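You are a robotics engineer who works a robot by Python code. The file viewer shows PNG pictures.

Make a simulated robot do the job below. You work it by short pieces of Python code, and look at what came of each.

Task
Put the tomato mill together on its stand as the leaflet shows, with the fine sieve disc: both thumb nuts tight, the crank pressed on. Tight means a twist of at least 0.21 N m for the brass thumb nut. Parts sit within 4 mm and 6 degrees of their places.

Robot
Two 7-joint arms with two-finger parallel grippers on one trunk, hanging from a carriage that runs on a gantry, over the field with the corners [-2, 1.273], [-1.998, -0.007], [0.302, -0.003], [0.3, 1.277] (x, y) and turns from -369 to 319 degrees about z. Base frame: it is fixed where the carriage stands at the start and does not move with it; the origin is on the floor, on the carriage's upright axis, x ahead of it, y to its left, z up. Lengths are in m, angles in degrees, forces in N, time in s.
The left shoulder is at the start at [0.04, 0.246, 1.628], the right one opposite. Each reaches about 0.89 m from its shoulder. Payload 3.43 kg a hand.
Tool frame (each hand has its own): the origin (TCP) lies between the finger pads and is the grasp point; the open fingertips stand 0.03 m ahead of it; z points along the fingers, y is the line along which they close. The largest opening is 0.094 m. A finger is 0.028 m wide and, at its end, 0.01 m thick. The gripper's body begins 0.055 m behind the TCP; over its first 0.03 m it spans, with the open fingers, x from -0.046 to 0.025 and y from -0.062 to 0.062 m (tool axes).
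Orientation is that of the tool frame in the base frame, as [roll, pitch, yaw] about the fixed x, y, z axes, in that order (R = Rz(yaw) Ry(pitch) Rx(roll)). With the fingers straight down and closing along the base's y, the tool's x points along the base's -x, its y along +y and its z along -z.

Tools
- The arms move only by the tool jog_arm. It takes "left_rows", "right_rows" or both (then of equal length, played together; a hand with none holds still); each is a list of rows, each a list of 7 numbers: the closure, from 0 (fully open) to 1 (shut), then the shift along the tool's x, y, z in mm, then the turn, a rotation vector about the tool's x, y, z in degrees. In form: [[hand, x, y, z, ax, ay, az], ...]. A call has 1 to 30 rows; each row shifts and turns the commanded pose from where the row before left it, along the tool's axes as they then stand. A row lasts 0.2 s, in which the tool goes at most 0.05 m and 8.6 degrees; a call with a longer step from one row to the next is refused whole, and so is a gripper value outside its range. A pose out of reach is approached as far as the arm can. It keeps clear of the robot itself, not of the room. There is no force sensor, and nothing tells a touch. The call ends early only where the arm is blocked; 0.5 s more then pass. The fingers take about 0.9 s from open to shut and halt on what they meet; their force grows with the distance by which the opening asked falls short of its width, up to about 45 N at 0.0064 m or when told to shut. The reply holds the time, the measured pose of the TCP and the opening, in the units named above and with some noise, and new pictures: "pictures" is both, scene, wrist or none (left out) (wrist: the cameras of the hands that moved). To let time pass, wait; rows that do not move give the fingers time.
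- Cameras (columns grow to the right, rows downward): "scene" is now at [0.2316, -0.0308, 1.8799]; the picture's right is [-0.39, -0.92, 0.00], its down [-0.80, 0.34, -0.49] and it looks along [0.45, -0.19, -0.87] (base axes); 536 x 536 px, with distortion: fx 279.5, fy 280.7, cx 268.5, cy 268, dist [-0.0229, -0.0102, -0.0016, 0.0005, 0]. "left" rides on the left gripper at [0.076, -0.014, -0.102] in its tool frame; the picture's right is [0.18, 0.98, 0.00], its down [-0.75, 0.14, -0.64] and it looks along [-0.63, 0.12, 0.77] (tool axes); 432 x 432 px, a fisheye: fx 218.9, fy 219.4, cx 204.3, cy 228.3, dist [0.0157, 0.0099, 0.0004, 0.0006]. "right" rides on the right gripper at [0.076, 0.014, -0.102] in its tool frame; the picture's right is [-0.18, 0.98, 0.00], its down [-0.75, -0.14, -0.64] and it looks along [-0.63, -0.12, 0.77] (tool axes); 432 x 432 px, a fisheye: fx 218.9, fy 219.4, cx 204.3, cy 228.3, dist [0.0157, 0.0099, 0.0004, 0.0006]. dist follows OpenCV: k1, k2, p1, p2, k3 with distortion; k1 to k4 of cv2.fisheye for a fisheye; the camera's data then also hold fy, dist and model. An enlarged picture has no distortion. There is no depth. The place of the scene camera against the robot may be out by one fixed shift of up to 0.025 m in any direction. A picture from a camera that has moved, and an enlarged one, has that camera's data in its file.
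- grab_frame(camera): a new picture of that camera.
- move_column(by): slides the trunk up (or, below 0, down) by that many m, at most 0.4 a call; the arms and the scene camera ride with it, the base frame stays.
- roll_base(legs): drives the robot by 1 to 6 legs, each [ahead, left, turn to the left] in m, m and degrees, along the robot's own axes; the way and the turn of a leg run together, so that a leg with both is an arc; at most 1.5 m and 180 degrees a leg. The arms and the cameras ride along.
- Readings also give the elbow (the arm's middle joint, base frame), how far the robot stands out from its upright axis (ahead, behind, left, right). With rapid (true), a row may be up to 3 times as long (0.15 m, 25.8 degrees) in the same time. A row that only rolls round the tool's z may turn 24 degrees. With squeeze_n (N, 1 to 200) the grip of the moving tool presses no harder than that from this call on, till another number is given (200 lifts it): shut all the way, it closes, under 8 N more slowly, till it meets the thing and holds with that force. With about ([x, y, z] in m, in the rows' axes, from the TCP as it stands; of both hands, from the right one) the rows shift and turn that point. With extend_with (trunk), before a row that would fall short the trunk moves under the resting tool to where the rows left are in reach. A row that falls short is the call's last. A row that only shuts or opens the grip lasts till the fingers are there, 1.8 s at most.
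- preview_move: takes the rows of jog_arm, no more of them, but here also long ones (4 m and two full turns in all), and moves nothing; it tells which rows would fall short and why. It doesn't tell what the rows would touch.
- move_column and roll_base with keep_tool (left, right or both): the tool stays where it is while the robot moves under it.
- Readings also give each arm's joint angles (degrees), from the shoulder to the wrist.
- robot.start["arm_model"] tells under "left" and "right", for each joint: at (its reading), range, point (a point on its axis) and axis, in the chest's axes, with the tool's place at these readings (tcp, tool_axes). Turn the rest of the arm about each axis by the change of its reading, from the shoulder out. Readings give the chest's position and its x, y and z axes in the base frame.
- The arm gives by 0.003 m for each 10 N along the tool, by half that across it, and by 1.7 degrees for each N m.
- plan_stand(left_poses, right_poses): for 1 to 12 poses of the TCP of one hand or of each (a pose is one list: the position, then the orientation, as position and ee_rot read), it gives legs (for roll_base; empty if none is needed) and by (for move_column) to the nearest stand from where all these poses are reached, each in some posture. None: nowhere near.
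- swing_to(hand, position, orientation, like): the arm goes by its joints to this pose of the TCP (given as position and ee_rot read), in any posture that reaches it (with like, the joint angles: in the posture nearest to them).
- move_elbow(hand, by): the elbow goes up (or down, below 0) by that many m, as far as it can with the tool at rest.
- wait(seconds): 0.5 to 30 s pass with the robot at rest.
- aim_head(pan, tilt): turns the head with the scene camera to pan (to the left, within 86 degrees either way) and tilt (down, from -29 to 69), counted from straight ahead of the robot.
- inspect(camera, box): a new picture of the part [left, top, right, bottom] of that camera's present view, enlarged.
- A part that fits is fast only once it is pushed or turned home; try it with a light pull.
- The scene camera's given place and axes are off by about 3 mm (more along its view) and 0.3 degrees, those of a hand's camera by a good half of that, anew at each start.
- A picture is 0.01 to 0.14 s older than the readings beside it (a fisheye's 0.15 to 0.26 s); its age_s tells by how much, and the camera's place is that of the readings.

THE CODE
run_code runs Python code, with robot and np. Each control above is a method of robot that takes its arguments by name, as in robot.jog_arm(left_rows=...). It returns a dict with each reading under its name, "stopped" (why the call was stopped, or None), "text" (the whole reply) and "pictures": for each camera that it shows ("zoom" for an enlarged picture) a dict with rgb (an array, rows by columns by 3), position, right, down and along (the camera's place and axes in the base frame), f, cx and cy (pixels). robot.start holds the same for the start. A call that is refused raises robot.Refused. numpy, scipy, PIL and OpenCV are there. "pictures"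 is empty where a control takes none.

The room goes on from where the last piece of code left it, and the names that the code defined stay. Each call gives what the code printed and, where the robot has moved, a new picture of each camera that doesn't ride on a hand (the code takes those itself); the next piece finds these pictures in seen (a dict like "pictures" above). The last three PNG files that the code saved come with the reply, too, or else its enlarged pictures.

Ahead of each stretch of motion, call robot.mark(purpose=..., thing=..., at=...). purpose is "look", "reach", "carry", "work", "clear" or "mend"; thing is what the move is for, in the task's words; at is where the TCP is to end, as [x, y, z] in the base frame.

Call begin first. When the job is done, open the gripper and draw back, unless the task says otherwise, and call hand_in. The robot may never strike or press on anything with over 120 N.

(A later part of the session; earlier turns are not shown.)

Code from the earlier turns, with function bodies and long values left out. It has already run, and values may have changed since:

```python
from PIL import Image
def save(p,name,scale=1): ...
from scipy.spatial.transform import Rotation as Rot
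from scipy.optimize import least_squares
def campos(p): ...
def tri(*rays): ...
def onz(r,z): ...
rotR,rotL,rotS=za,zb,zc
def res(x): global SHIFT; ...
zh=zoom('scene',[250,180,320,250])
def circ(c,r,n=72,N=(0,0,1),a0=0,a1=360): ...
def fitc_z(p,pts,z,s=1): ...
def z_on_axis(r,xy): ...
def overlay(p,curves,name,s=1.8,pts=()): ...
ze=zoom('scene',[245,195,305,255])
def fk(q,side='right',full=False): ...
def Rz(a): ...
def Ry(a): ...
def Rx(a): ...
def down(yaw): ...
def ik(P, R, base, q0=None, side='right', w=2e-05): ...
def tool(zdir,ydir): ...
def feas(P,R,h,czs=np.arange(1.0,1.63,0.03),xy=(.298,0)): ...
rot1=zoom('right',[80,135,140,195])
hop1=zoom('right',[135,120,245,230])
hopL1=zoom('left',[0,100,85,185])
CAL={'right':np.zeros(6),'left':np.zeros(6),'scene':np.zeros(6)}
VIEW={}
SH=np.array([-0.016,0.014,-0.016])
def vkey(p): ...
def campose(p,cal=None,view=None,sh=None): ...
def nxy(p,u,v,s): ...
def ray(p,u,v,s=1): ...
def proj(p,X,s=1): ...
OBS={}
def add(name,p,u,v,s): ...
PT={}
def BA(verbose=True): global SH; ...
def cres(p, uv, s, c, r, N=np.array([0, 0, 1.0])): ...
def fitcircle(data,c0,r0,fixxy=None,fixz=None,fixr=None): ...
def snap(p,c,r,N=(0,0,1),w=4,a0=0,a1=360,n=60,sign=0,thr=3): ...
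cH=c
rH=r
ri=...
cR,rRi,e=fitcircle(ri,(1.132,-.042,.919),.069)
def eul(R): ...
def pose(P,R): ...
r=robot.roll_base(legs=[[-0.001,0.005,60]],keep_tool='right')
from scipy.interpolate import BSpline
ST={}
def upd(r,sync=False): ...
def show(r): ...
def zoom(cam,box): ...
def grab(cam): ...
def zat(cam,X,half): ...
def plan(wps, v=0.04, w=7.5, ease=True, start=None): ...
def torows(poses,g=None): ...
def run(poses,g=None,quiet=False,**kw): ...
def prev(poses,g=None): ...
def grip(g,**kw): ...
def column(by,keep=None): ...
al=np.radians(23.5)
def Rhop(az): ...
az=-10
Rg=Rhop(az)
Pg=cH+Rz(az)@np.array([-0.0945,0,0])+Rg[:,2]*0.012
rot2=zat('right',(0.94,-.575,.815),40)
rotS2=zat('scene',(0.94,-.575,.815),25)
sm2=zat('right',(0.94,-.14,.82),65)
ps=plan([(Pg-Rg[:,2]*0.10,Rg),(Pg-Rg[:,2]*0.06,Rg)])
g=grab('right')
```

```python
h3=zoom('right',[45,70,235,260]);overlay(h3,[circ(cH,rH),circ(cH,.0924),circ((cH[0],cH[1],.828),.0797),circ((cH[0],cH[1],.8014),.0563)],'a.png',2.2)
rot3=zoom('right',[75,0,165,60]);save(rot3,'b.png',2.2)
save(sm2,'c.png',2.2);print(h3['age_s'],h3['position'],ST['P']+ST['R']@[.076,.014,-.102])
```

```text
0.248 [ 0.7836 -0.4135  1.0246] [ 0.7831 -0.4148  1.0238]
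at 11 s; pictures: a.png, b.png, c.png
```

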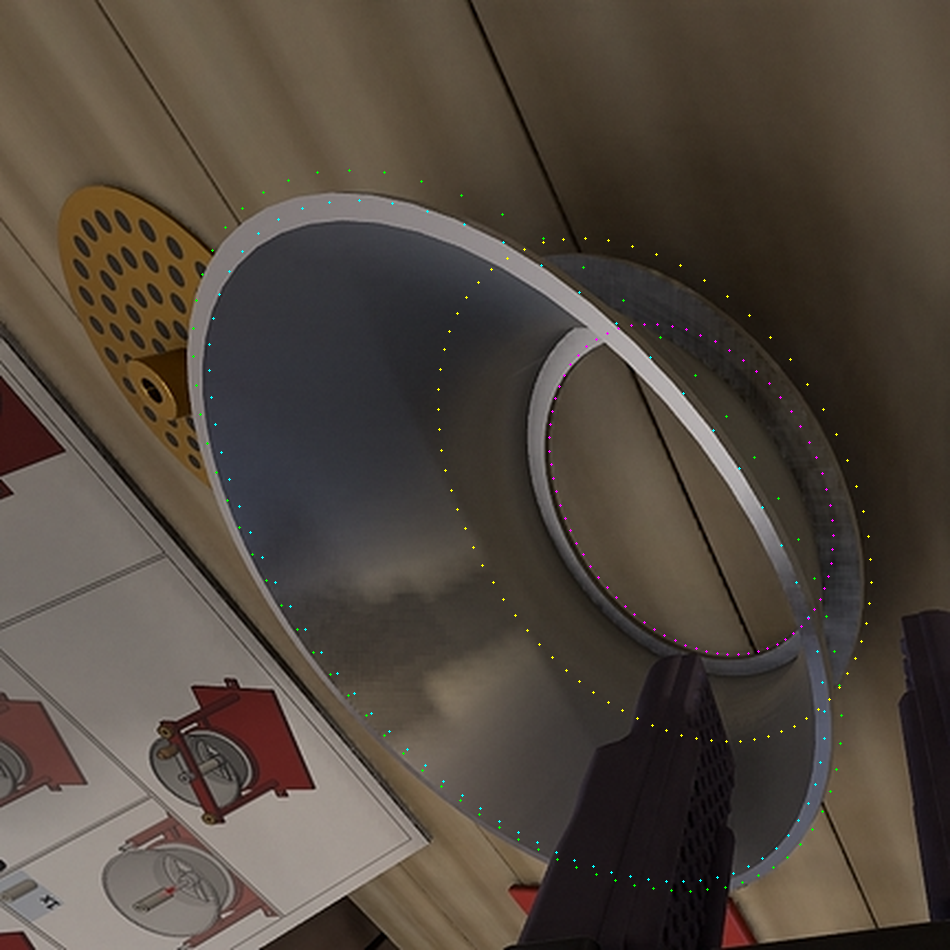

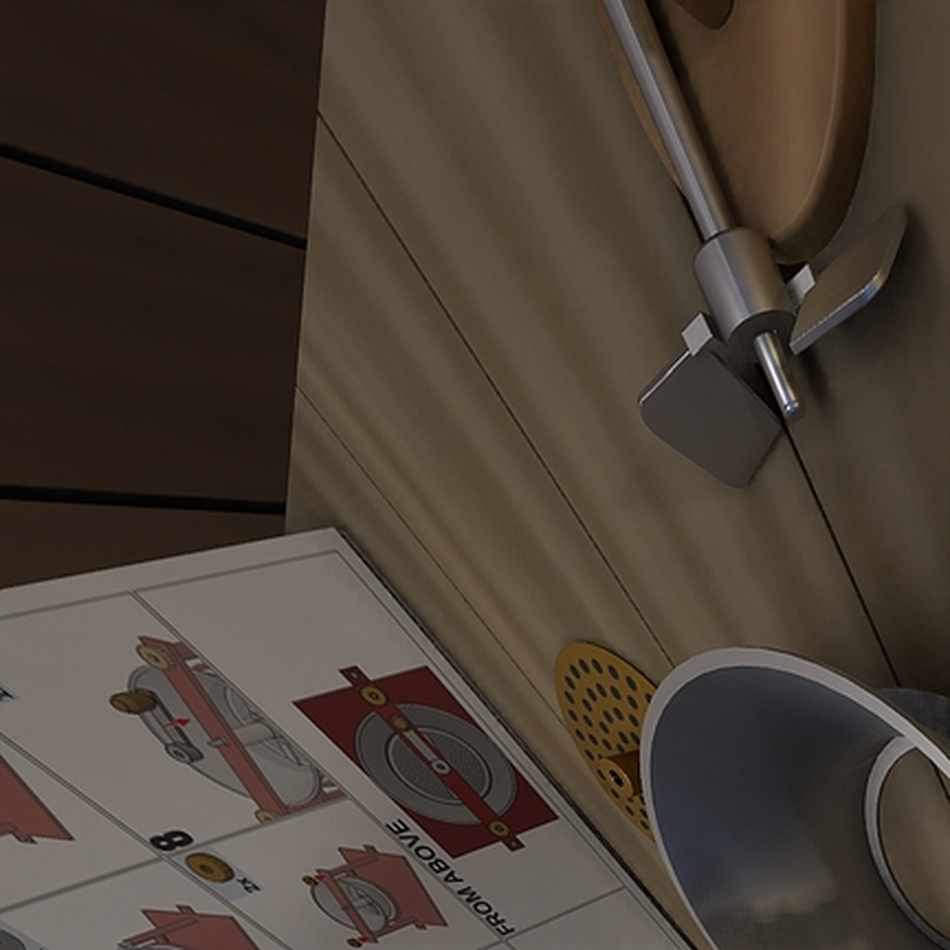

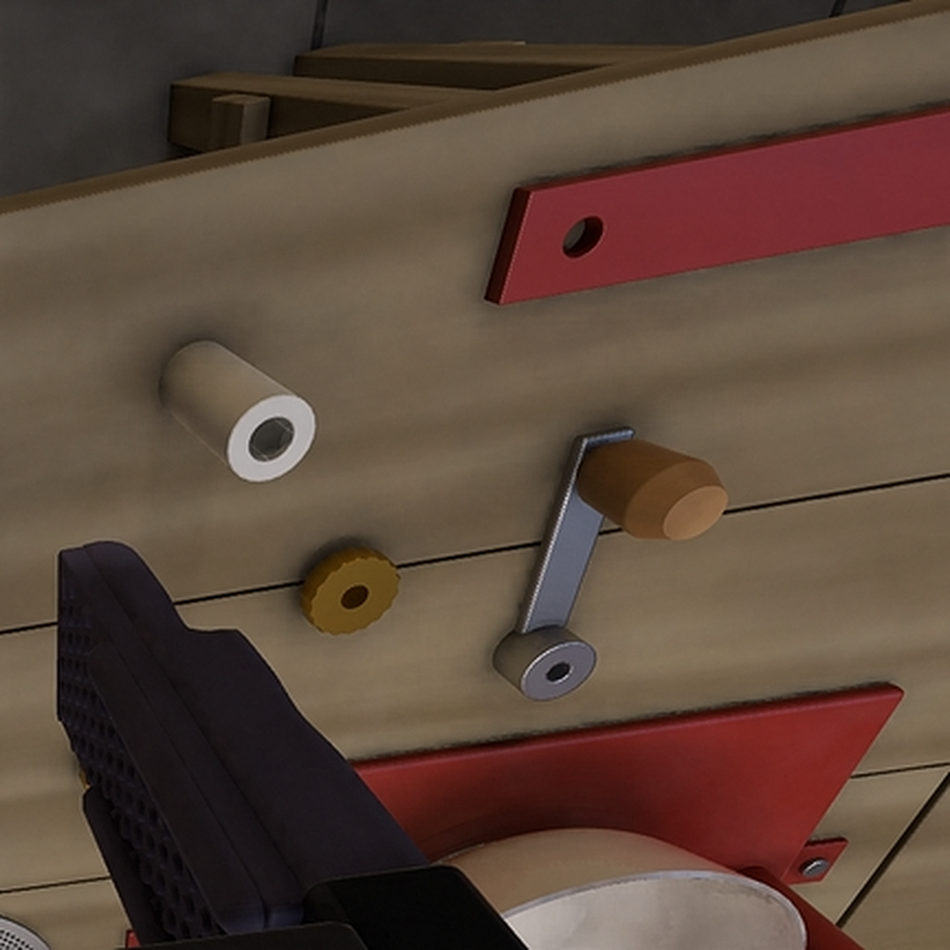

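```python
COBS={};CI={}
def addc(name,p,uv,s,c0=None,r0=None):
    COBS.setdefault(name,[]).append((p,np.array(uv,float),s))
    if name not in CI: CI[name]=np.r_[c0,r0]
SIGV={'scene':np.r_[[.0008]*3,[.0008]*3],'right':np.r_[[.0004]*3,[.001]*3],'left':np.r_[[.0004]*3,[.001]*3]}
def BA(verbose=True):
    global SH
    names=[n for n in OBS if len({vkey(o[0]) for o in OBS[n]})>1];cn=list(COBS)
    vs={}
    for n in names:
        for o in OBS[n]: vs.setdefault(vkey(o[0]),o[0])
    for n in cn:
        for o in COBS[n]: vs.setdefault(vkey(o[0]),o[0])
    keys=list(vs);cams=['right','left','scene']
    X0=[PT[n] if n in PT else tri(*[ray(*o) for o in OBS[n]])[0] for n in names]
    x0=np.r_[np.ravel(X0),np.concatenate([CAL[c] for c in cams]),SH,np.concatenate([VIEW.get(k,np.zeros(6)) for k in keys]),np.ravel([CI[n] for n in cn])]
    D=[(i,keys.index(vkey(o[0])),nxy(*o),(1.5/o[3]/o[0]['f'])) for i,n in enumerate(names) for o in OBS[n]]
    I=np.array([d[0] for d in D]);J=np.array([d[1] for d in D]);N=np.array([d[2] for d in D]);SG=np.array([max(d[3],3e-4) for d in D])
    E=[(i,keys.index(vkey(p)),nxy(p,u,v,s),max(1.5/s/p['f'],3e-4)*max(1,np.sqrt(len(uv)/6))) for i,n in enumerate(cn) for p,uv,s in COBS[n] for u,v in uv]
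    I2=np.array([d[0] for d in E],int);J2=np.array([d[1] for d in E],int);N2=np.array([d[2] for d in E]);SG2=np.array([d[3] for d in E])
    n3=3*len(names);nv=n3+21+6*len(keys)
    A0=[];
    for k in keys:
        p=vs[k];U,_,Vt=np.linalg.svd(np.c_[p['right'],p['down'],p['along']]);A0.append(U@Vt)
    A0=np.array(A0);O0=np.array([vs[k]['position'] for k in keys]);CK=np.array([cams.index(k[0]) for k in keys]);HS=np.array([Rz(vs[k].get('h',0.))*(k[0]=='scene') for k in keys]);SV=np.array([SIGV[k[0]] for k in keys])
    SC=np.array([np.r_[[.0015]*3,[.0025]*3]]*2+[np.r_[[.003]*3,[.004]*3]])
    def f(x):
        X=x[:n3].reshape(-1,3);cal=x[n3:n3+18].reshape(3,6);sh=x[n3+18:n3+21];V=x[n3+21:nv].reshape(-1,6);Cc=x[nv:].reshape(-1,4)
        cv=cal[CK]+V;O=O0+np.einsum('nij,nj->ni',A0,cv[:,:3])+HS@sh;A=A0@Rot.from_rotvec(cv[:,3:]).as_matrix()
        c=np.einsum('ni,nij->nj',X[I]-O[J],A[J]);c/=np.linalg.norm(c,axis=1)[:,None]
        out=[((c-N)/SG[:,None]).ravel()]
        if len(E):
            d=np.einsum('nij,nj->ni',A[J2],N2);o=O[J2];cc=Cc[I2]
            Q=o+d*((cc[:,2]-o[:,2])/d[:,2])[:,None];e=Q-cc[:,:3];e[:,2]=0;e/=np.linalg.norm(e,axis=1)[:,None]
            C=cc[:,:3]+e*cc[:,3:];t=np.c_[-e[:,1],e[:,0],0*e[:,0]];m=np.cross(d,t);m/=np.linalg.norm(m,axis=1)[:,None]
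            out.append(((C-o)*m).sum(1)/np.linalg.norm(C-o,axis=1)/SG2)
        out+=[(cal/SC).ravel(),sh/.015,(V/SV).ravel(),(x[nv:]-x0[nv:])/.02]
        return np.concatenate(out)
    s=least_squares(f,x0,loss='soft_l1',f_scale=2.5,x_scale=1e-3,max_nfev=40);x=s.x
    for i,c in enumerate(cams): CAL[c]=x[n3+6*i:n3+6*i+6].copy()
    SH=x[n3+18:n3+21].copy()
    for i,k in enumerate(keys): VIEW[k]=x[n3+21+6*i:n3+27+6*i].copy()
    sd=np.sqrt(np.diag(np.linalg.pinv(s.jac.T@s.jac)))
    rr=np.linalg.norm(s.fun[:3*len(D)].reshape(-1,3),axis=1);r2=s.fun[3*len(D):3*len(D)+len(E)]
    for i,n in enumerate(names):
        PT[n]=x[3*i:3*i+3].copy()
        if verbose is True or (verbose and n in verbose): print(n,PT[n],'sd',np.round(sd[3*i:3*i+3]*1e3,1),'res',np.round(rr[I==i],1))
    for i,n in enumerate(cn):
        CI[n]=x[nv+4*i:nv+4*i+4].copy()
        if verbose is True or (verbose and n in verbose): print(n,CI[n],'sd',np.round(sd[nv+4*i:nv+4*i+4]*1e3,1),'rms',round(float(np.sqrt(np.mean(r2[I2==i]**2))),2))
    for i,c in enumerate(cams): print(c,np.round(CAL[c][:3]*1e3,2),np.round(np.degrees(CAL[c][3:]),3),'sd',np.round(sd[n3+6*i:n3+6*i+3]*1e3,1),np.round(np.degrees(sd[n3+6*i+3:n3+6*i+6]),2))
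    k=keys[-1];print('SH',SH,'cost',round(s.cost,1),len(D),len(E),'view corr rms mm',np.round(np.sqrt(np.mean([VIEW[k][:3]**2 for k in keys if k[0]=='right'],0))*1e3,2))
def autoc(name,p,pts,s,z,r0,a=(0,360),w=3,sign=0,n=48,store=True,thr=6):
    # rough clicks -> circle at height z -> snapped edge points
    c,r,_=fitc_z(p,pts,z,s) if pts is not None else (np.array(z[:3]),r0,0)
    uv=snap(p,c,r,w=w,a0=a[0],a1=a[1],sign=sign,n=n,thr=thr)
    for it in range(3):
        c,r,e=fitc_z(p,uv,c[2],1);d=np.abs(cres(p,uv,1,c,r));uv=uv[d<max(0.5,2.5*np.median(d))]
    if store: addc(name,p,uv,1,c,r)
    print(name,c,round(r,5),len(uv),'rms px',np.round(np.sqrt(np.mean(cres(p,uv,1,c,r)**2)),2));return c,r
autoc('rimI',hop1,[(107,470),(470,152),(853,500),(520,842),(170,680),(700,225)],2.2,.893,None,sign=1)
autoc('rimI',h3,[(203,380),(250,258),(350,220),(500,270),(640,378),(760,530),(816,720),(790,835),(260,575)],2.2,.893,None,sign=1)
autoc('rimI',ze,[(151,300),(480,50),(812,310),(480,562),(250,110),(740,465)],1.8,.893,None,sign=1)
autoc('rimI',hopL1,[(34,330),(150,225),(450,348),(669,670),(570,792),(100,505)],2.2,.893,None,sign=1)
add('pin',rot2,783,447,2.2);add('pin',rot3,793,412,2.2)
add('socket',rot2,374,429,2.2);add('socket',rotS2,621,442,1.8)
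for n,u,v in [('barR',583,236),('sleeve',271,437),('nutA',354,597),('crankH',558,671),('crankK',695,512),('boltL',814,867)]: add(n,sm2,u,v,2.2)
add('rtop',rot1,168,652,2.2);add('rtop',rot2,233,520,2.2);add('rtop',rotS2,653,250,1.8);add('rtop',rotL,27,453,2)
add('rstep',rot1,247,642,2.2);add('rstep',rot2,303,509,2.2);add('rstep',rotS2,615,309,1.8)
add('E1',rot1,180,744,2.2);add('E1',rot2,277,571,2.2);add('E1',rotS2,620,192,1.8)
add('E2',rot3,318,112,2.2);add('E2',rotS2,78,56,1.8);add('E2',rotL,222,684,2)
BA()
```

```text
rimI [ 0.9609 -0.3685  0.893 ] 0.09251 48 rms px 0.21
rimI [ 0.9672 -0.3643  0.893 ] 0.0949 34 rms px 0.89
rimI [ 0.9609 -0.3681  0.893 ] 0.09205 45 rms px 0.17
rimI [ 0.961  -0.3697  0.893 ] 0.09249 35 rms px 0.17
barM [0.8589 0.0264 0.8074] sd [1.2 1.  2. ] res [0.5 0.4 0.4 0.3]
barL [0.8597 0.1382 0.8077] sd [1.3 1.2 2.2] res [0.1 0.2 0.1]
barR [ 0.8578 -0.0854  0.8075] sd [0.9 0.9 1.5] res [0.3 0.4 0.2 0.4 0.4 0.2]
crankH [ 0.9977 -0.053   0.8174] sd [1.  0.9 1.6] res [0.5 0.2 0.3 0.4 0.2 0.2 0.1]
crankK [ 0.9275 -0.0551  0.8457] sd [0.9 0.9 1.5] res [0.4 0.3 0.6 0.1 0.2 0.1]
sleeve [ 0.8788 -0.1852  0.858 ] sd [0.9 0.7 1.4] res [0.5 0.2 0.5 0.2 0.3 0.6]
nutA [ 0.9564 -0.1289  0.8135] sd [1.  0.8 1.6] res [0.4 0.3 0.1 0.2 0.4]
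nutB [ 1.0196 -0.2031  0.8138] sd [1.2 0.8 1.8] res [0.4 0.2 0.6 0.5]
pin [ 0.9388 -0.5161  0.8156] sd [1.1 0.9 1.8] res [0.9 0.5 1.  1.  0.8 0.4]
socket [ 0.912  -0.5809  0.8311] sd [1.1 1.1 1.8] res [0.5 0.4 0.7 1.  0.4]
boss [ 1.153  -0.283   0.8231] sd [1.9 0.9 2.2] res [0.7 0.6 0.6]
boltL [1.1338 0.1026 0.8052] sd [1.5 1.2 2. ] res [0.5 0.4 0.2 0.6]
boltR [ 1.1325 -0.1814  0.8082] sd [2.9 1.1 4. ] res [0. 0.]
studL [1.1318 0.0715 1.0161] sd [1.6 1.2 1.7] res [0.3 0.4]
studR [ 1.132  -0.1519  1.0171] sd [3.  1.  3.3] res [0.5 0.4]
X1 [0.9551 0.1395 0.7988] sd [2.2 1.5 2.7] res [0.5 0.4]
b1 [0.9321 0.3745 0.831 ] sd [2.2 2.1 3.1] res [0.4 0.2]
rtop [ 0.9304 -0.6305  0.824 ] sd [1.2 1.5 2.1] res [0.6 0.4 0.6 0.2]
rstep [ 0.9311 -0.6147  0.8239] sd [1.3 1.6 2.3] res [0.5 1.5 1.1]
E1 [ 0.9575 -0.6577  0.7991] sd [1.4 1.7 2.5] res [0.4 0.8 1. ]
E2 [ 1.0888 -0.657   0.7999] sd [2.2 2.1 2.9] res [0.5 0.5 1.4]
rimI [ 0.9604 -0.3654  0.8953  0.0919] sd [1.  0.7 1.5 0.3] rms 0.1
right [ 1.49 -0.48 -0.76] [-0.042  0.239  0.105] sd [0.8 0.9 1.1] [0.08 0.1  0.08]
left [0.42 1.63 0.6 ] [-0.096 -0.023 -0.086] sd [1.1 1.2 1.2] [0.11 0.09 0.09]
scene [-0.39  1.19 -0.08] [-0.182 -0.32  -0.071] sd [2.3 2.5 2.6] [0.12 0.11 0.09]
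SH [-0.0126  0.0072 -0.0129] cost 20.1 82 162 view corr rms mm [0.07 0.2  0.06]
at 11 s; pictures: none, as the robot has not moved
```

```python
COBS['rimI']=[o for o in COBS['rimI'] if o[0] is not h3]
def resnap(name,p,w=3,sign=0,a=(0,360),n=60,thr=6,c=None,tol=0.8):
    c=CI[name] if c is None else np.array(c)
    uv=snap(p,c[:3],c[3],w=w,sign=sign,a0=a[0],a1=a[1],n=n,thr=thr)
    for it in range(3):
        cc,r,e=fitcircle([(p,uv,1)],c[:3],c[3],fixr=c[3]);d=np.abs(cres(p,uv,1,cc,r));uv=uv[d<max(tol*.5,2.5*np.median(d))]
    COBS[name]=[o for o in COBS.get(name,[]) if o[0] is not p];addc(name,p,uv,1,c[:3],c[3]);print(name,cc,len(uv),round(e,2));return cc
resnap('rimI',h3,sign=1,w=4)
BA(['rimI','pin','rtop','boss','studL','studR'])
cH=CI['rimI'][:3].copy()
overlay(h3,[circ(cH,.0963),circ(cH,CI['rimI'][3]),circ(cH-[0,0,.065],.0795),circ(cH-[0,0,.0916],.0561),circ(cH-[0,0,.065],.068)],'a.png',2.2)
```

```text
rimI [ 0.9608 -0.3656  0.8947] 40 0.25
pin [ 0.9389 -0.5161  0.8156] sd [1.1 0.9 1.8] res [0.9 0.5 1.  1.  0.9 0.4]
boss [ 1.1531 -0.283   0.823 ] sd [1.8 0.9 2.2] res [0.7 0.5 0.6]
studL [1.1319 0.0716 1.0161] sd [1.6 1.2 1.7] res [0.3 0.4]
studR [ 1.1321 -0.1519  1.0171] sd [3.  1.  3.3] res [0.5 0.4]
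rtop [ 0.9305 -0.6305  0.824 ] sd [1.2 1.5 2.1] res [0.6 0.4 0.6 0.2]
rimI [ 0.9607 -0.3655  0.8949  0.0919] sd [1.  0.7 1.5 0.3] rms 0.07
right [ 1.5  -0.41 -0.77] [-0.045  0.236  0.103] sd [0.8 0.9 1.1] [0.08 0.1  0.08]
left [0.44 1.64 0.63] [-0.099 -0.023 -0.088] sd [1.1 1.2 1.2] [0.11 0.09 0.09]
scene [-0.4   1.22 -0.1 ] [-0.179 -0.322 -0.07 ] sd [2.3 2.5 2.6] [0.12 0.11 0.09]
SH [-0.0126  0.0072 -0.0128] cost 19.7 82 168 view corr rms mm [0.07 0.19 0.07]
at 11 s; pictures: a.png
```

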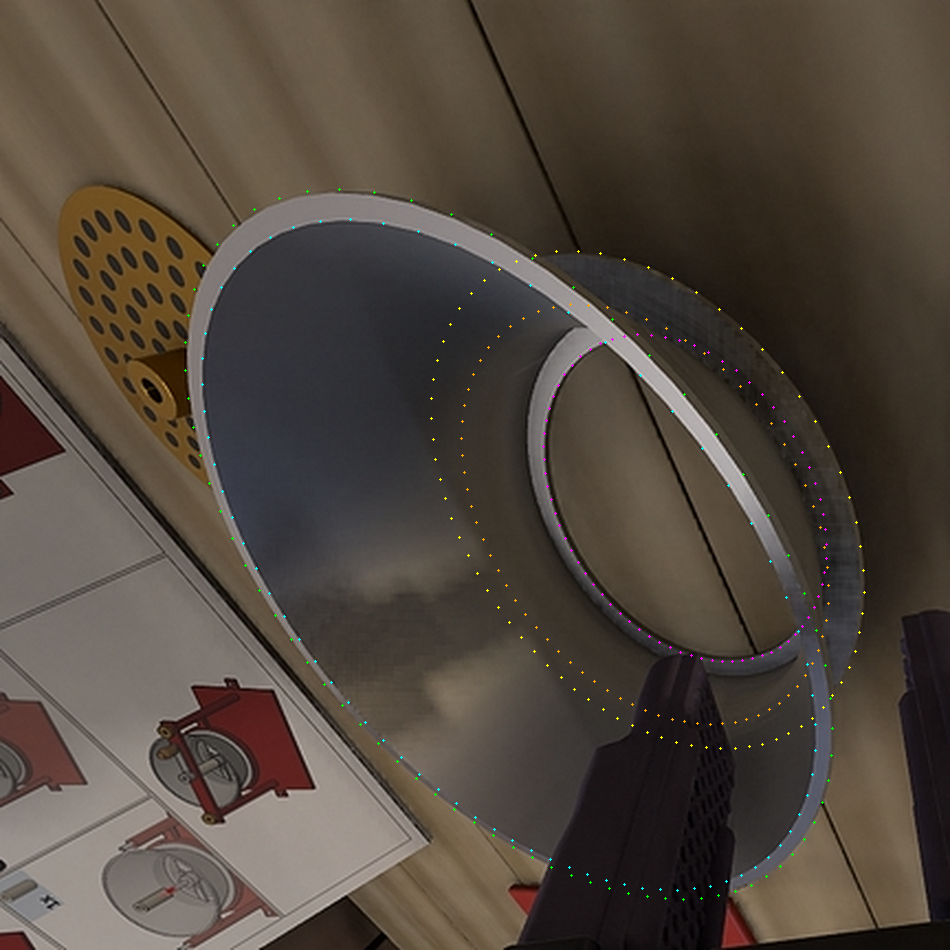

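```python
al=np.radians(24.5)
Rg=Rhop(az);Pg=cH+Rz(az)@np.array([-0.0941,0,0])+Rg[:,2]*0.010
robot.mark(purpose='reach',thing='hopper',at=list(Pg))
ps=plan([(Pg-Rg[:,2]*0.035,Rg),(Pg,Rg)],v=0.02)
run(ps,np.linspace(0.6,0.78,len(ps)))
grip(1.0)
h4=zoom('right',[30,60,250,280]);overlay(h4,[circ(cH,.0963),circ(cH,CI['rimI'][3]),circ(cH-[0,0,.065],.0795),circ(cH-[0,0,.0916],.0561)],'a.png',2.2)
```

```text
t 12.1 P [ 0.8728 -0.3507  0.8858] rot [-155.6, 0.0, -100.1] open 0.0205 err mm [ 0.7 -0.8  0. ] deg [ 0.02  0.1  -0.1 ] 
  q [ 16.4  19.9 -10.9  63.5 -22.  -50.7 -49.5] chest [0.2968 0.0018 1.4706] h 0.11 stopped None
   ["right joints allow a turn about the tool's z of: [160.0, -230.0]"]
t 12.8 P [ 0.8733 -0.3505  0.8859] rot [-155.6, -0.2, -100.0] open 0.0069 err mm [ 1.2 -0.6  0.1] deg [-0.18  0.13 -0.  ] 
  q [ 16.5  19.9 -11.1  63.5 -21.9 -50.8 -49.6] chest [0.297  0.0018 1.4706] h 0.11 stopped None
   ["right joints allow a turn about the tool's z of: [160.0, -230.0]"]
at 13 s; pictures: scene, a.png
```

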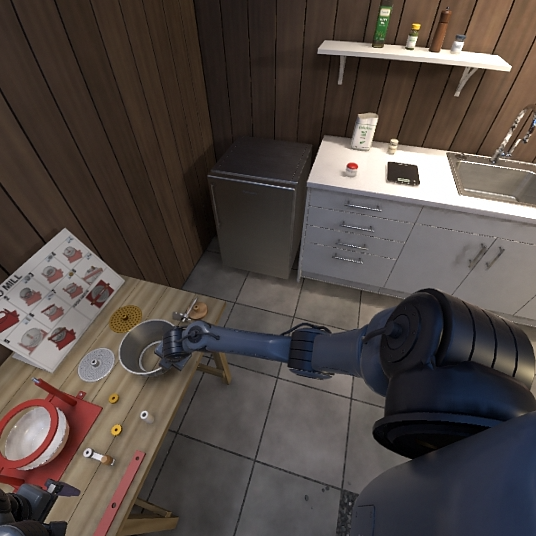

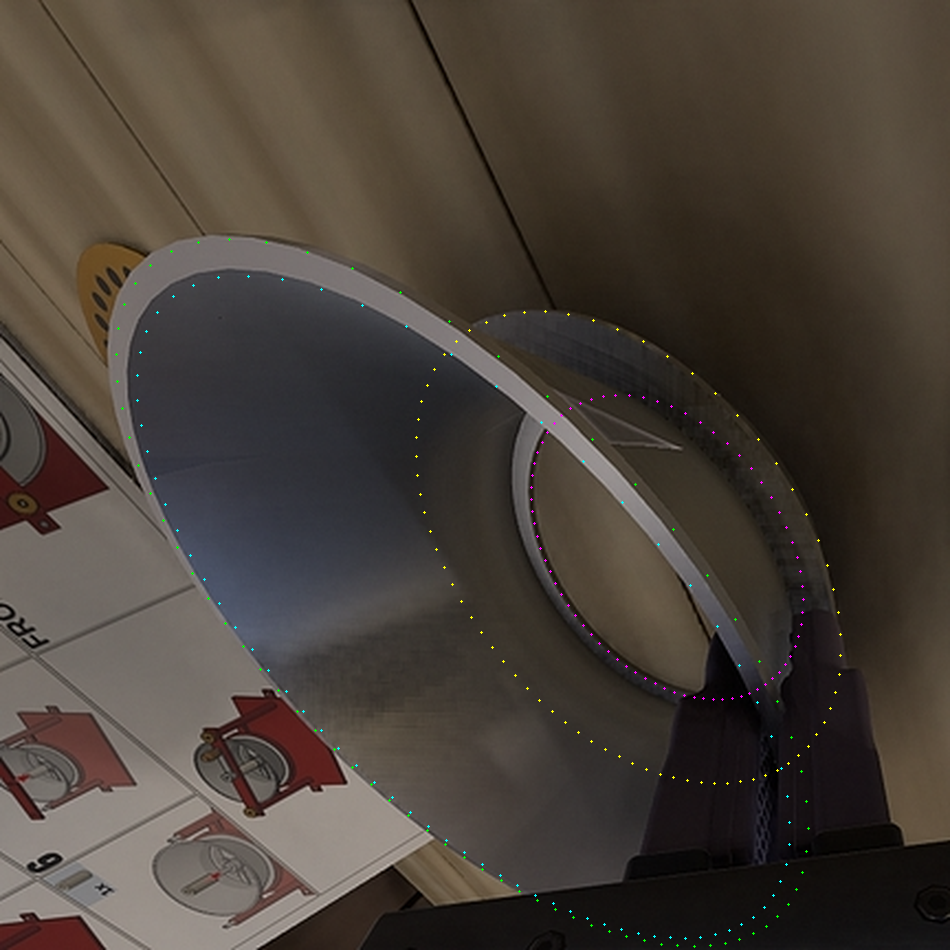

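```python
robot.mark(purpose='carry',thing='hopper',at=[1.045,-0.06,0.98])
P0=ST['CP'].copy()
ps=plan([(P0+[0,0,.07],None),(P0+[-.025,.03,.15],None)],v=0.03)
run(ps)
h5=zoom('right',[30,60,250,280]);save(h5,'a.png',2.2)
r=robot.roll_base(legs=[[0,0,26]]);upd(r,True);show(r)
```

```text
t 14.7 P [ 0.8483 -0.3212  1.0344] rot [-155.5, 0.1, -100.0] open 0.0 err mm [ 1.2 -1.3 -1.4] deg [ 0.1  -0.02  0.  ] 
  q [ 11.4  10.4   8.7  94.2 -46.  -79.1 -41.4] chest [0.2952 0.0021 1.4672] h 0.11 stopped None
   ["right joints allow a turn about the tool's z of: [220.0, -200.0]"]
t 16.3 P [ 0.932  -0.0412  1.0362] rot [-155.6, 0.0, -73.7] open 0.0 err mm [0. 0. 0.] deg [0. 0. 0.] 
  q [ 11.4  10.4   8.5  94.1 -45.9 -79.2 -41.3] chest [0.2951 0.0024 1.4672] h 26.42 stopped None
at 16 s; pictures: scene, a.png
```

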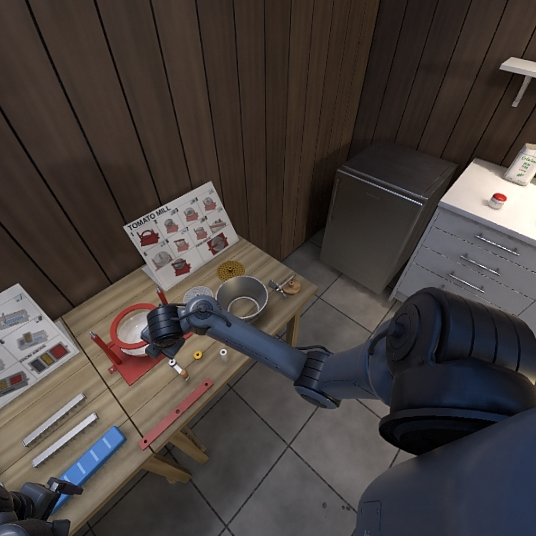

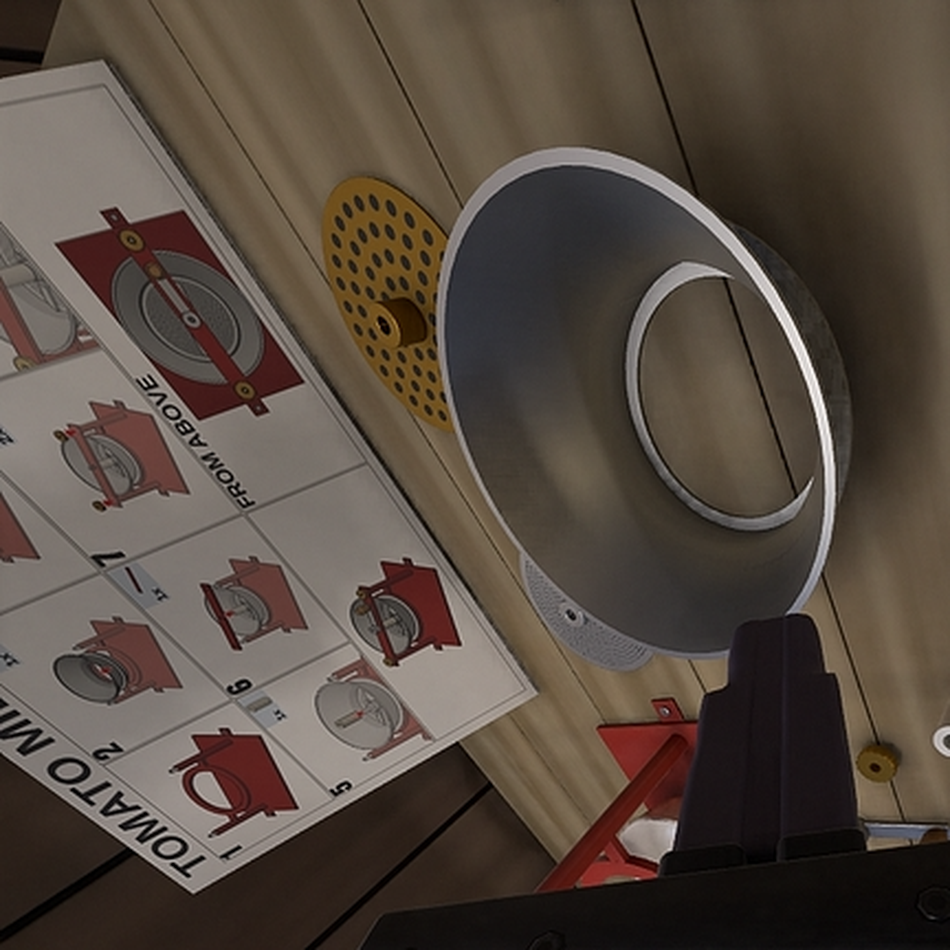

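```python
c5,r5,e=fitcircle([(h5,[(445,330),(500,195),(570,166),(680,205),(780,330),(822,490),(790,605),(690,650),(530,555)],2.2)],cH,.0919,fixr=.0919);print(c5,e)
uv=snap(h5,c5,.0919,sign=1,w=3);print(fitcircle([(h5,uv,1)],c5,.0919,fixr=.0919),cH)
uv=snap(h4,cH,.0919,sign=1,w=7);
def fitcircle6(data,c0,r,N0=(0,0,1)):
    N0=np.array(N0,float);N0/=np.linalg.norm(N0);e1=np.cross(N0,[0,1,0]) if abs(N0[1])<.9 else np.cross(N0,[1,0,0]);e1/=np.linalg.norm(e1);e2=np.cross(N0,e1)
    def un(x):
        N=N0+x[3]*e1+x[4]*e2;return np.array(c0)+x[:3],N/np.linalg.norm(N)
    s=least_squares(lambda x:np.concatenate([cres(p,uv,sc,un(x)[0],r,un(x)[1]) for p,uv,sc in data]),np.zeros(5),x_scale=1e-3,loss='soft_l1',f_scale=.4)
    return un(s.x)+(float(np.median(np.abs(s.fun))),)
print(fitcircle6([(h4,uv,1)],cH,.0919))
hs=zat('scene',cH-[0,0,.03],45);save(hs,'b.png',1.8)
im=Image.fromarray(h4['rgb'][260:420,270:430]).resize((960,960),Image.LANCZOS);a=np.array(im).astype(float);Image.fromarray(np.clip(255*(a/255)**.55,0,255).astype(np.uint8)).save('a.png')
g=grab('right');save(g,'c.png',2.2)
```

```text
[ 0.9781 -0.3665  0.8985] 1.4495031633829119
(array([ 0.9761, -0.3661,  0.9008]), 0.0919, 0.1740238631024876) [ 0.9607 -0.3655  0.8949]
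(array([ 0.9596, -0.3662,  0.897 ]), array([ 0.004 , -0.0055,  1.    ]), 0.21833374446325582)
at 16 s; pictures: b.png, a.png, c.png
```

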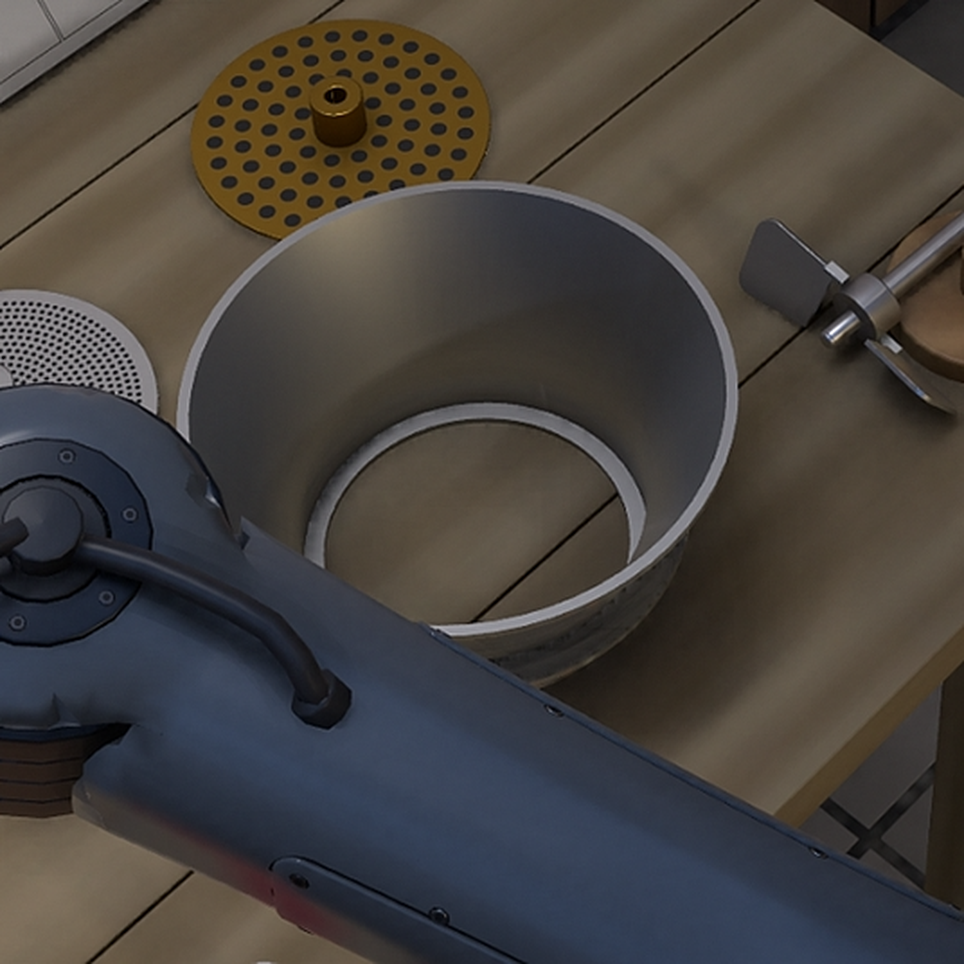

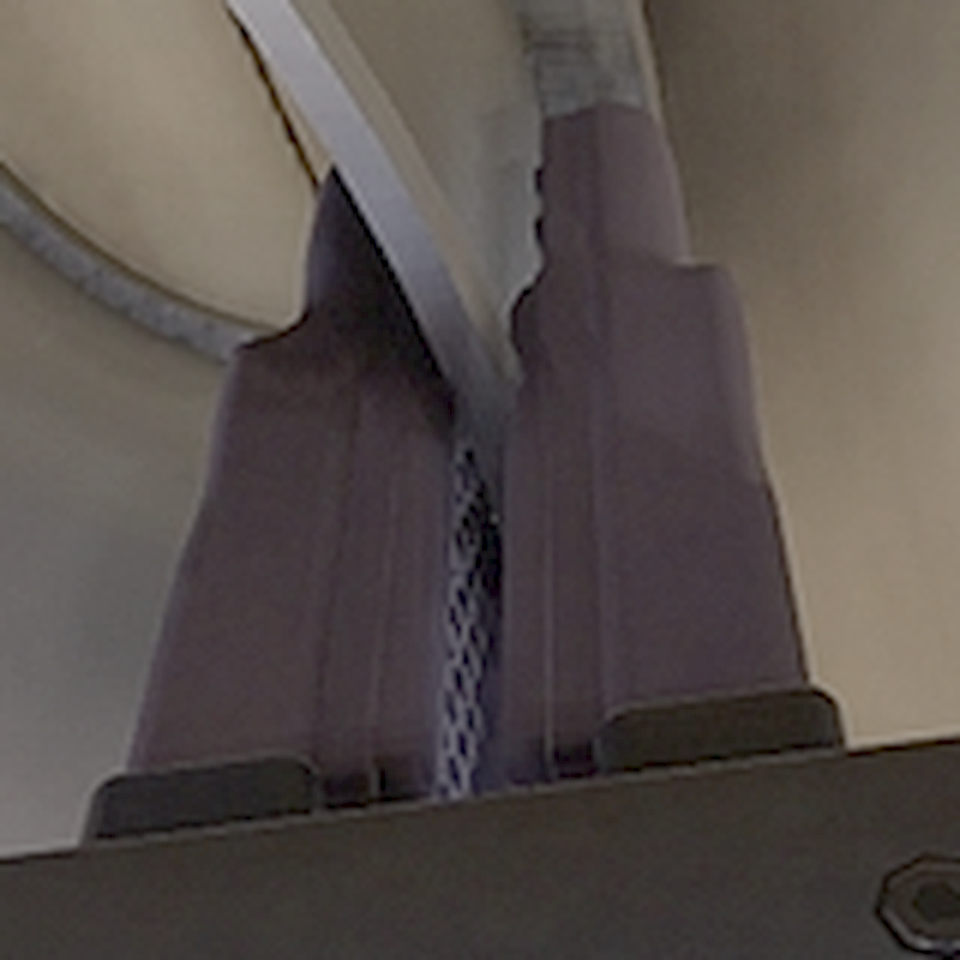

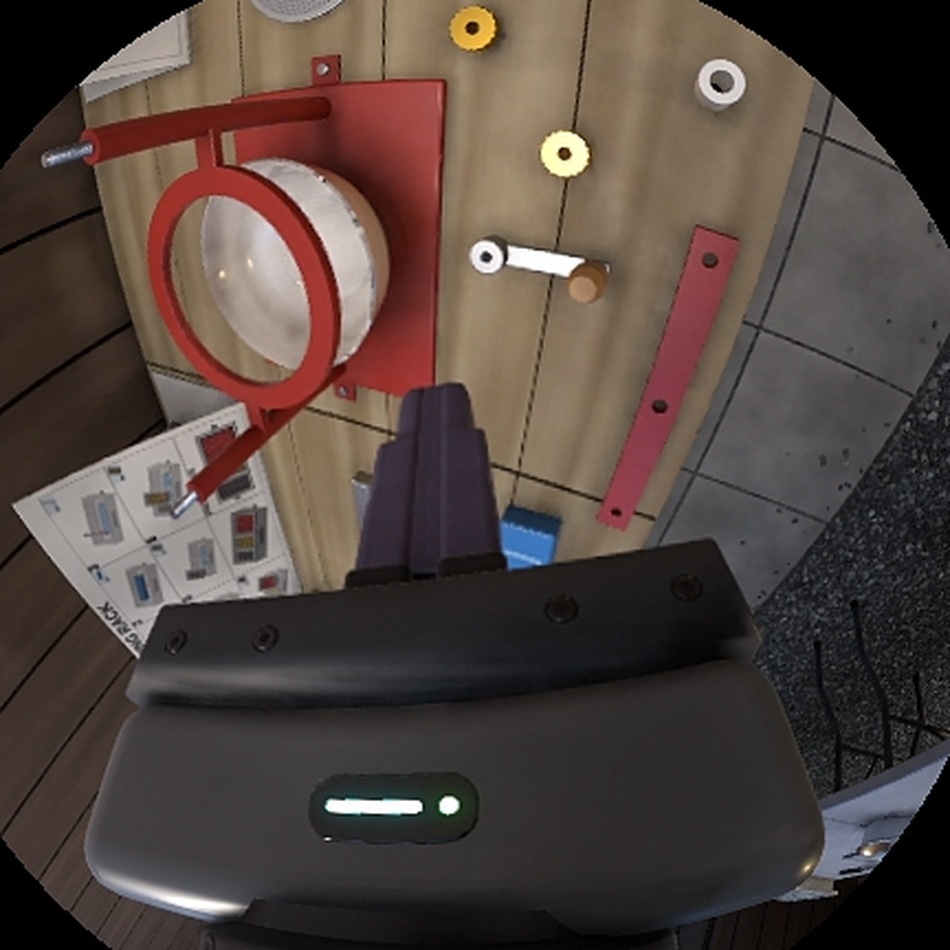

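```python
st3=zoom('right',[10,15,210,215]);save(st3,'a.png',2.2)
sm3=zoom('right',[200,0,355,155]);save(sm3,'b.png',2.2)
st3b=zoom('right',[10,45,70,95]);st3c=zoom('right',[70,190,130,250]);bar3=zoom('right',[260,165,330,250])
def mosaic(ps,name,s=1.1):
    ims=[Image.fromarray(p['rgb']).resize((int(round(432*s)),)*2,Image.LANCZOS) for p in ps];w=ims[0].width
    M=Image.new('RGB',(2*w,w*((len(ims)+1)//2)))
    for i,m in enumerate(ims): M.paste(m,((i%2)*w,(i//2)*w))
    M.save(name)
mosaic([st3b,st3c,bar3],'c.png',1)
print(plan.__defaults__, torows([(ST['CP'],ST['CR'])],1.0))
```

```text
(0.04, 7.5, True, None) [[1.0, 0.0, 0.0, 0.0, 0.0, 0.0, 0.0]]
at 16 s; pictures: a.png, b.png, c.png
```

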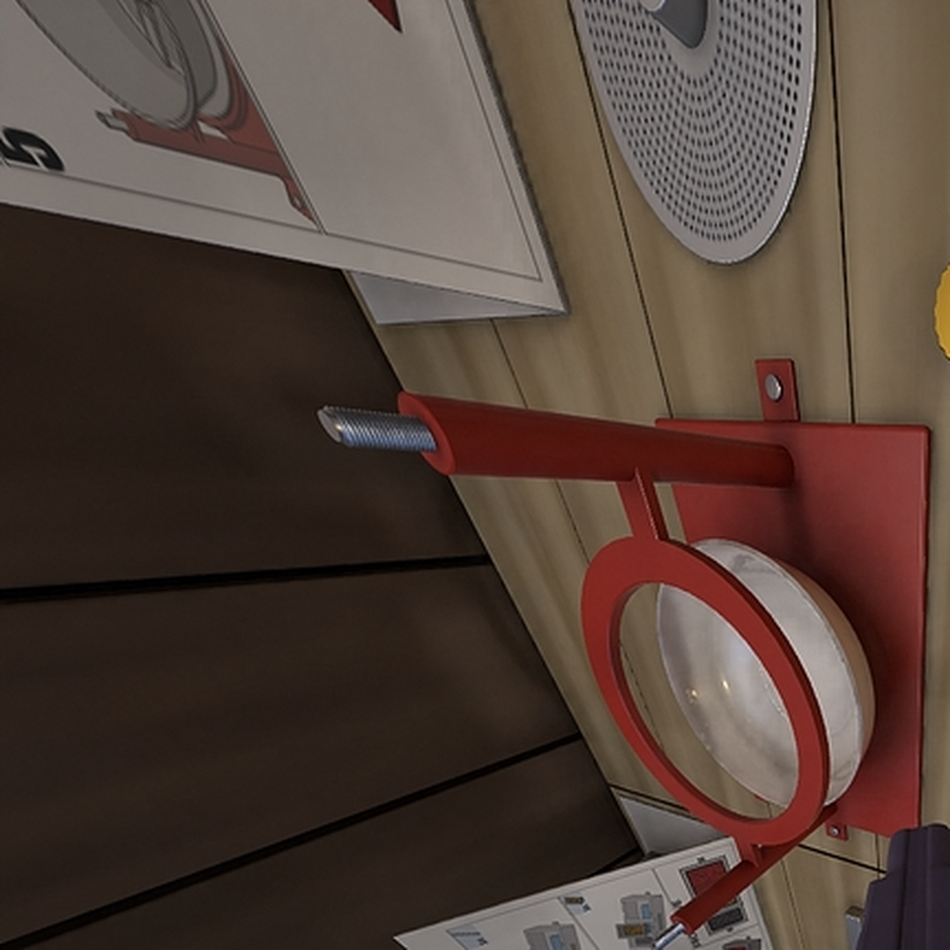

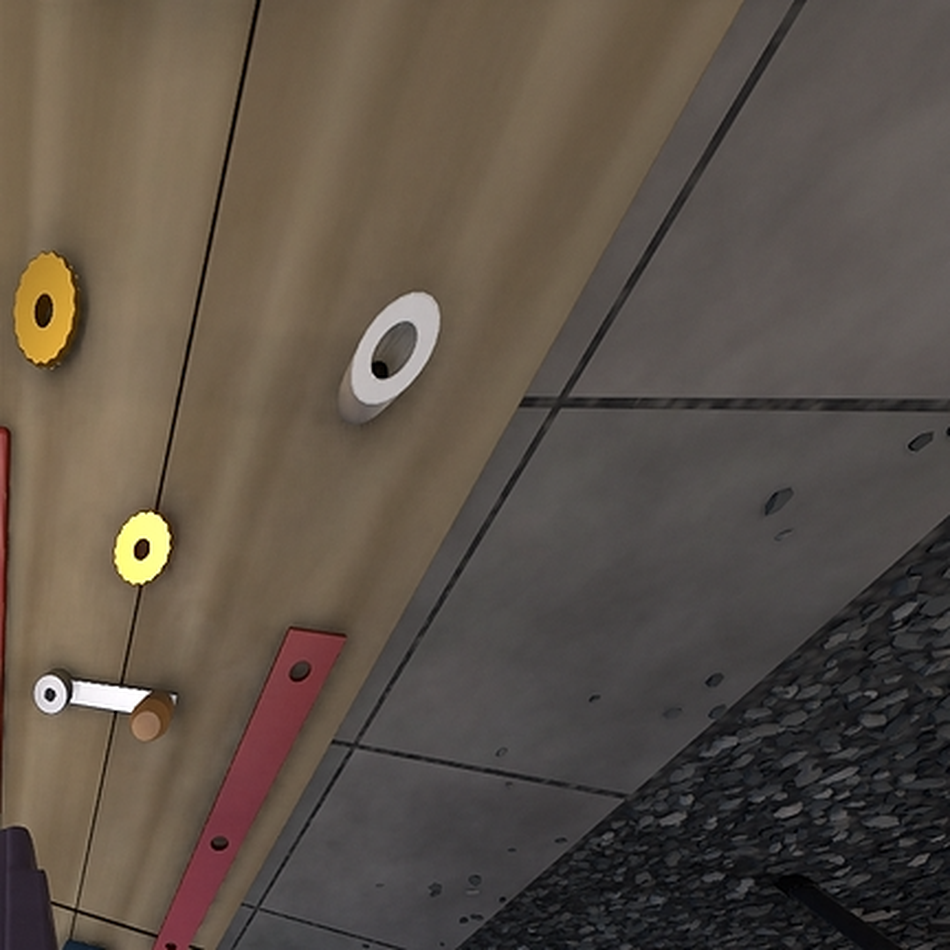

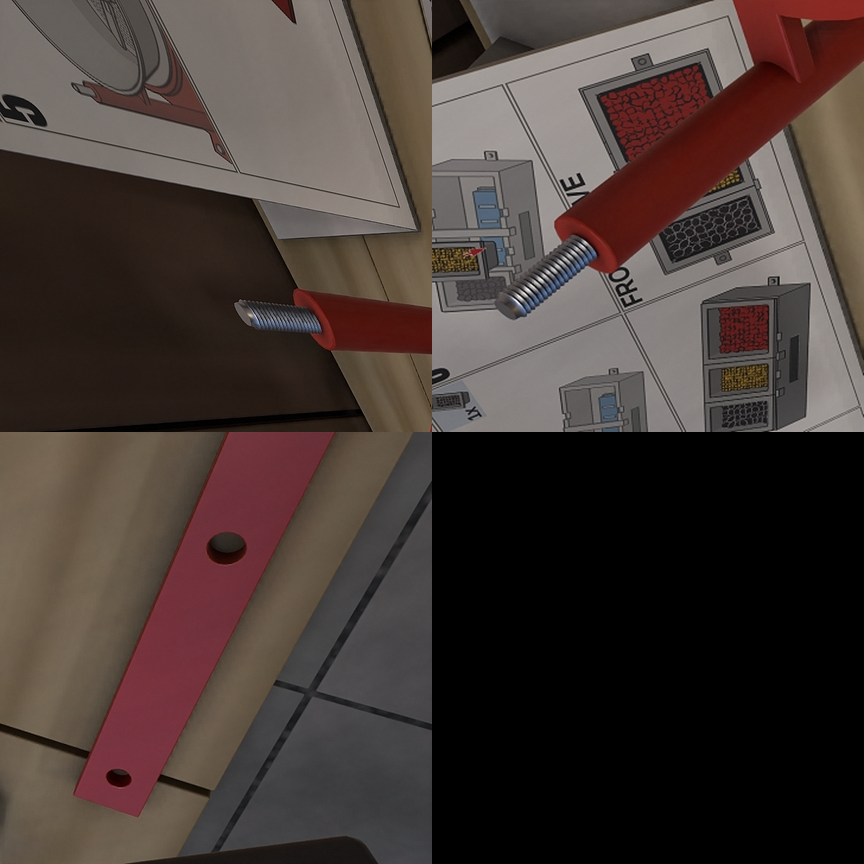

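```python
for n,u,v in [('nutB',44,310),('nutA',141,549),('sleeve',394,349),('crankH',50,694),('crankK',146,725),('barR',300,670)]: add(n,sm3,u,v,2.2)
add('barM',bar3,226,548-432,1);add('barL',bar3,118,777-432,1)
add('studR',st3b,244,312,1);add('studL',st3c,510-432,306,1);add('boltR',st3,772,387,2.2);add('boltL',st3,834,831,2.2)
add('pin',hs,830,338,1.8)
add('cboss',hs,335,94,1.8);add('cboss',zh,376,106,1.8);add('cboss',h3,151,392,2.2);add('cboss',hopL1,494,891,2.2);add('cboss',h5,382,325,2.2)
add('boss',h5,571,615,2.2);add('boltR',h5,665,711,2.2)
ring3=zoom('right',[55,65,165,195])
for p,uv,s in ri: addc('ringI',p,uv,s,cR+[0,.002,.002],rRi)
BA(['studL','studR','ringI'])
c=CI['ringI'];overlay(ring3,[circ(c[:3],c[3]),circ(c[:3],.084)],'a.png',2.2)
autoc('x',hs,[(189,410),(300,238),(480,192),(650,250),(726,390),(680,520),(560,605),(450,625)],1.8,cH[2],None,sign=1,store=False)
```

```text
studL [1.1272 0.0759 1.0184] sd [1.4 1.2 1.7] res [2.2 2.9 3.6]
studR [ 1.1286 -0.1477  1.0206] sd [2.2 1.  2.6] res [0.7 0.7 2.7]
ringI [ 1.1291 -0.0361  0.9239  0.0679] sd [1.7 1.  2.3 0.3] rms 1.21
right [ 2.76 -1.54 -4.11] [-0.087  0.332  0.101] sd [0.8 0.9 1.3] [0.08 0.1  0.08]
left [ 3.74  1.01 -0.88] [-0.09  -0.013 -0.16 ] sd [1.2 1.1 1.3] [0.1  0.1  0.09]
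scene [-3.44  7.04 -2.31] [-0.006 -0.276 -0.17 ] sd [2.4 3.  2.9] [0.11 0.11 0.09]
SH [-0.0136  0.0076 -0.0105] cost 230.1 102 195 view corr rms mm [0.19 1.21 3.7 ]
x [ 0.9761 -0.3655  0.8949] 0.09223 35 rms px 0.14
at 16 s; pictures: a.png
```

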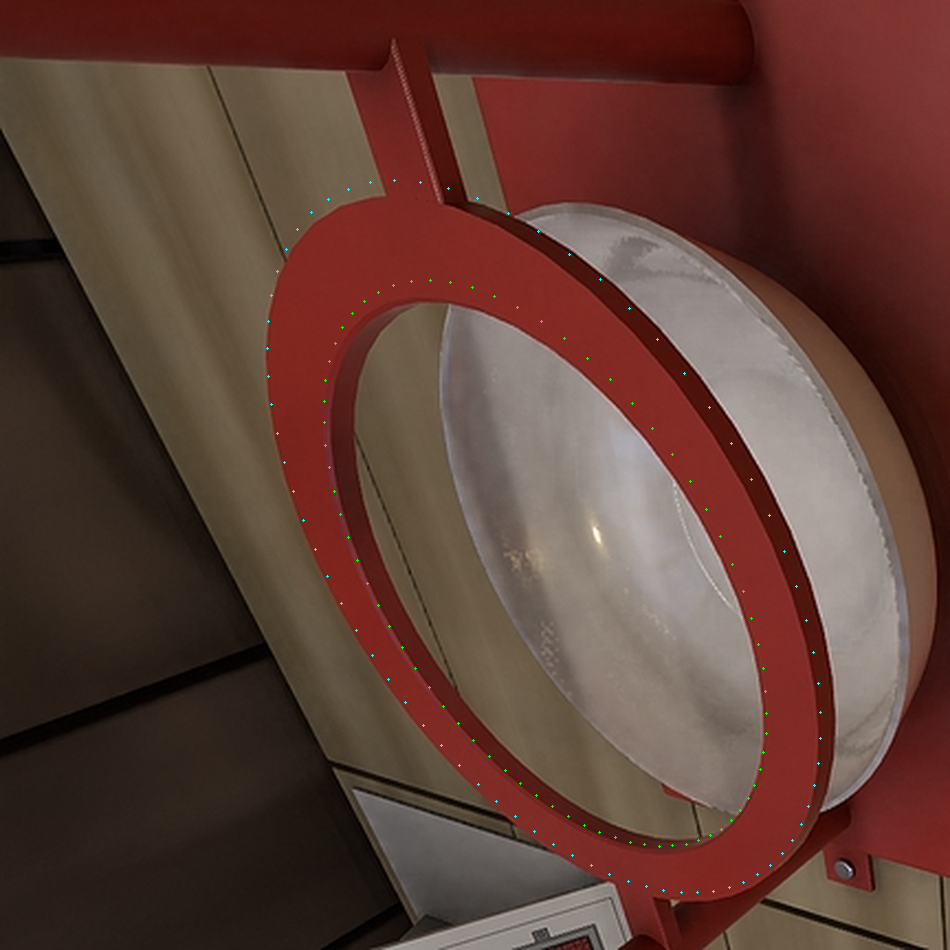

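```python
for k,v in VIEW.items(): print(k[0],np.round(k[1:4],3),np.round(v[:3]*1e3,1),np.round(np.degrees(v[3:]),2))
for p in (h3,h4,h5,sm3,rot2): print(p['age_s'],p['R'].T@(p['position']-p['P'])*1e3, Rot.from_matrix(p['R'].T@np.c_[p['right'],p['down'],p['along']]).as_rotvec(degrees=True))
```

```text
right [ 0.48  -0.304  1.278] [-0.1  0.  -0.3] [-0.02 -0.03 -0.  ]
left [0.493 0.044 1.304] [ 0.2  0.  -0.2] [ 0.01 -0.02  0.01]
scene [ 0.232 -0.031  1.88 ] [ 0.1  0.2 -0. ] [-0.02  0.04  0.02]
scene [ 0.527 -0.03   1.88 ] [ 0.1  0.1 -0.3] [ 0.02 -0.01 -0.05]
right [ 0.775 -0.304  1.279] [-0.1 -0.2 -0.2] [ 0.02  0.05 -0.1 ]
left [0.787 0.046 1.306] [-0.   0.   0.1] [-0.02  0.02 -0.03]
right [ 0.775 -0.304  1.119] [-0.1  0.2  0.4] [-0.03  0.01 -0.04]
right [ 0.784 -0.414  1.025] [0.1 0.8 0.9] [-0.1   0.05 -0.02]
scene [ 0.482 -0.09   1.742] [ 0.8 -0.7  0.2] [0.05 0.04 0.  ]
right [ 0.901 -0.131  1.122] [-0.1 -2.8 -9. ] [ 0.84 -0.18  0.61]
scene [0.504 0.002 1.739] [-1.5  0.7  0. ] [-0.05 -0.1   0.01]
right [ 0.78  -0.386  1.123] [0.4 0.2 0.3] [-0.05  0.09  0.01]
0.248 [  74.682    13.4302 -102.616 ] [-29.0181 -34.8808  96.1907]
0.243 [  75.6203   13.8053 -101.6155] [-28.981  -34.94    96.0209]
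0.247 [  74.9761   13.898  -104.0642] [-28.8825 -34.8903  96.1176]
0.255 [  77.1177   14.8317 -100.8331] [-28.912  -34.9586  96.1555]
0.24 [  75.6718   16.2321 -102.7   ] [-29.0387 -34.9284  95.9624]
at 16 s; pictures: none, as the robot has not moved
```

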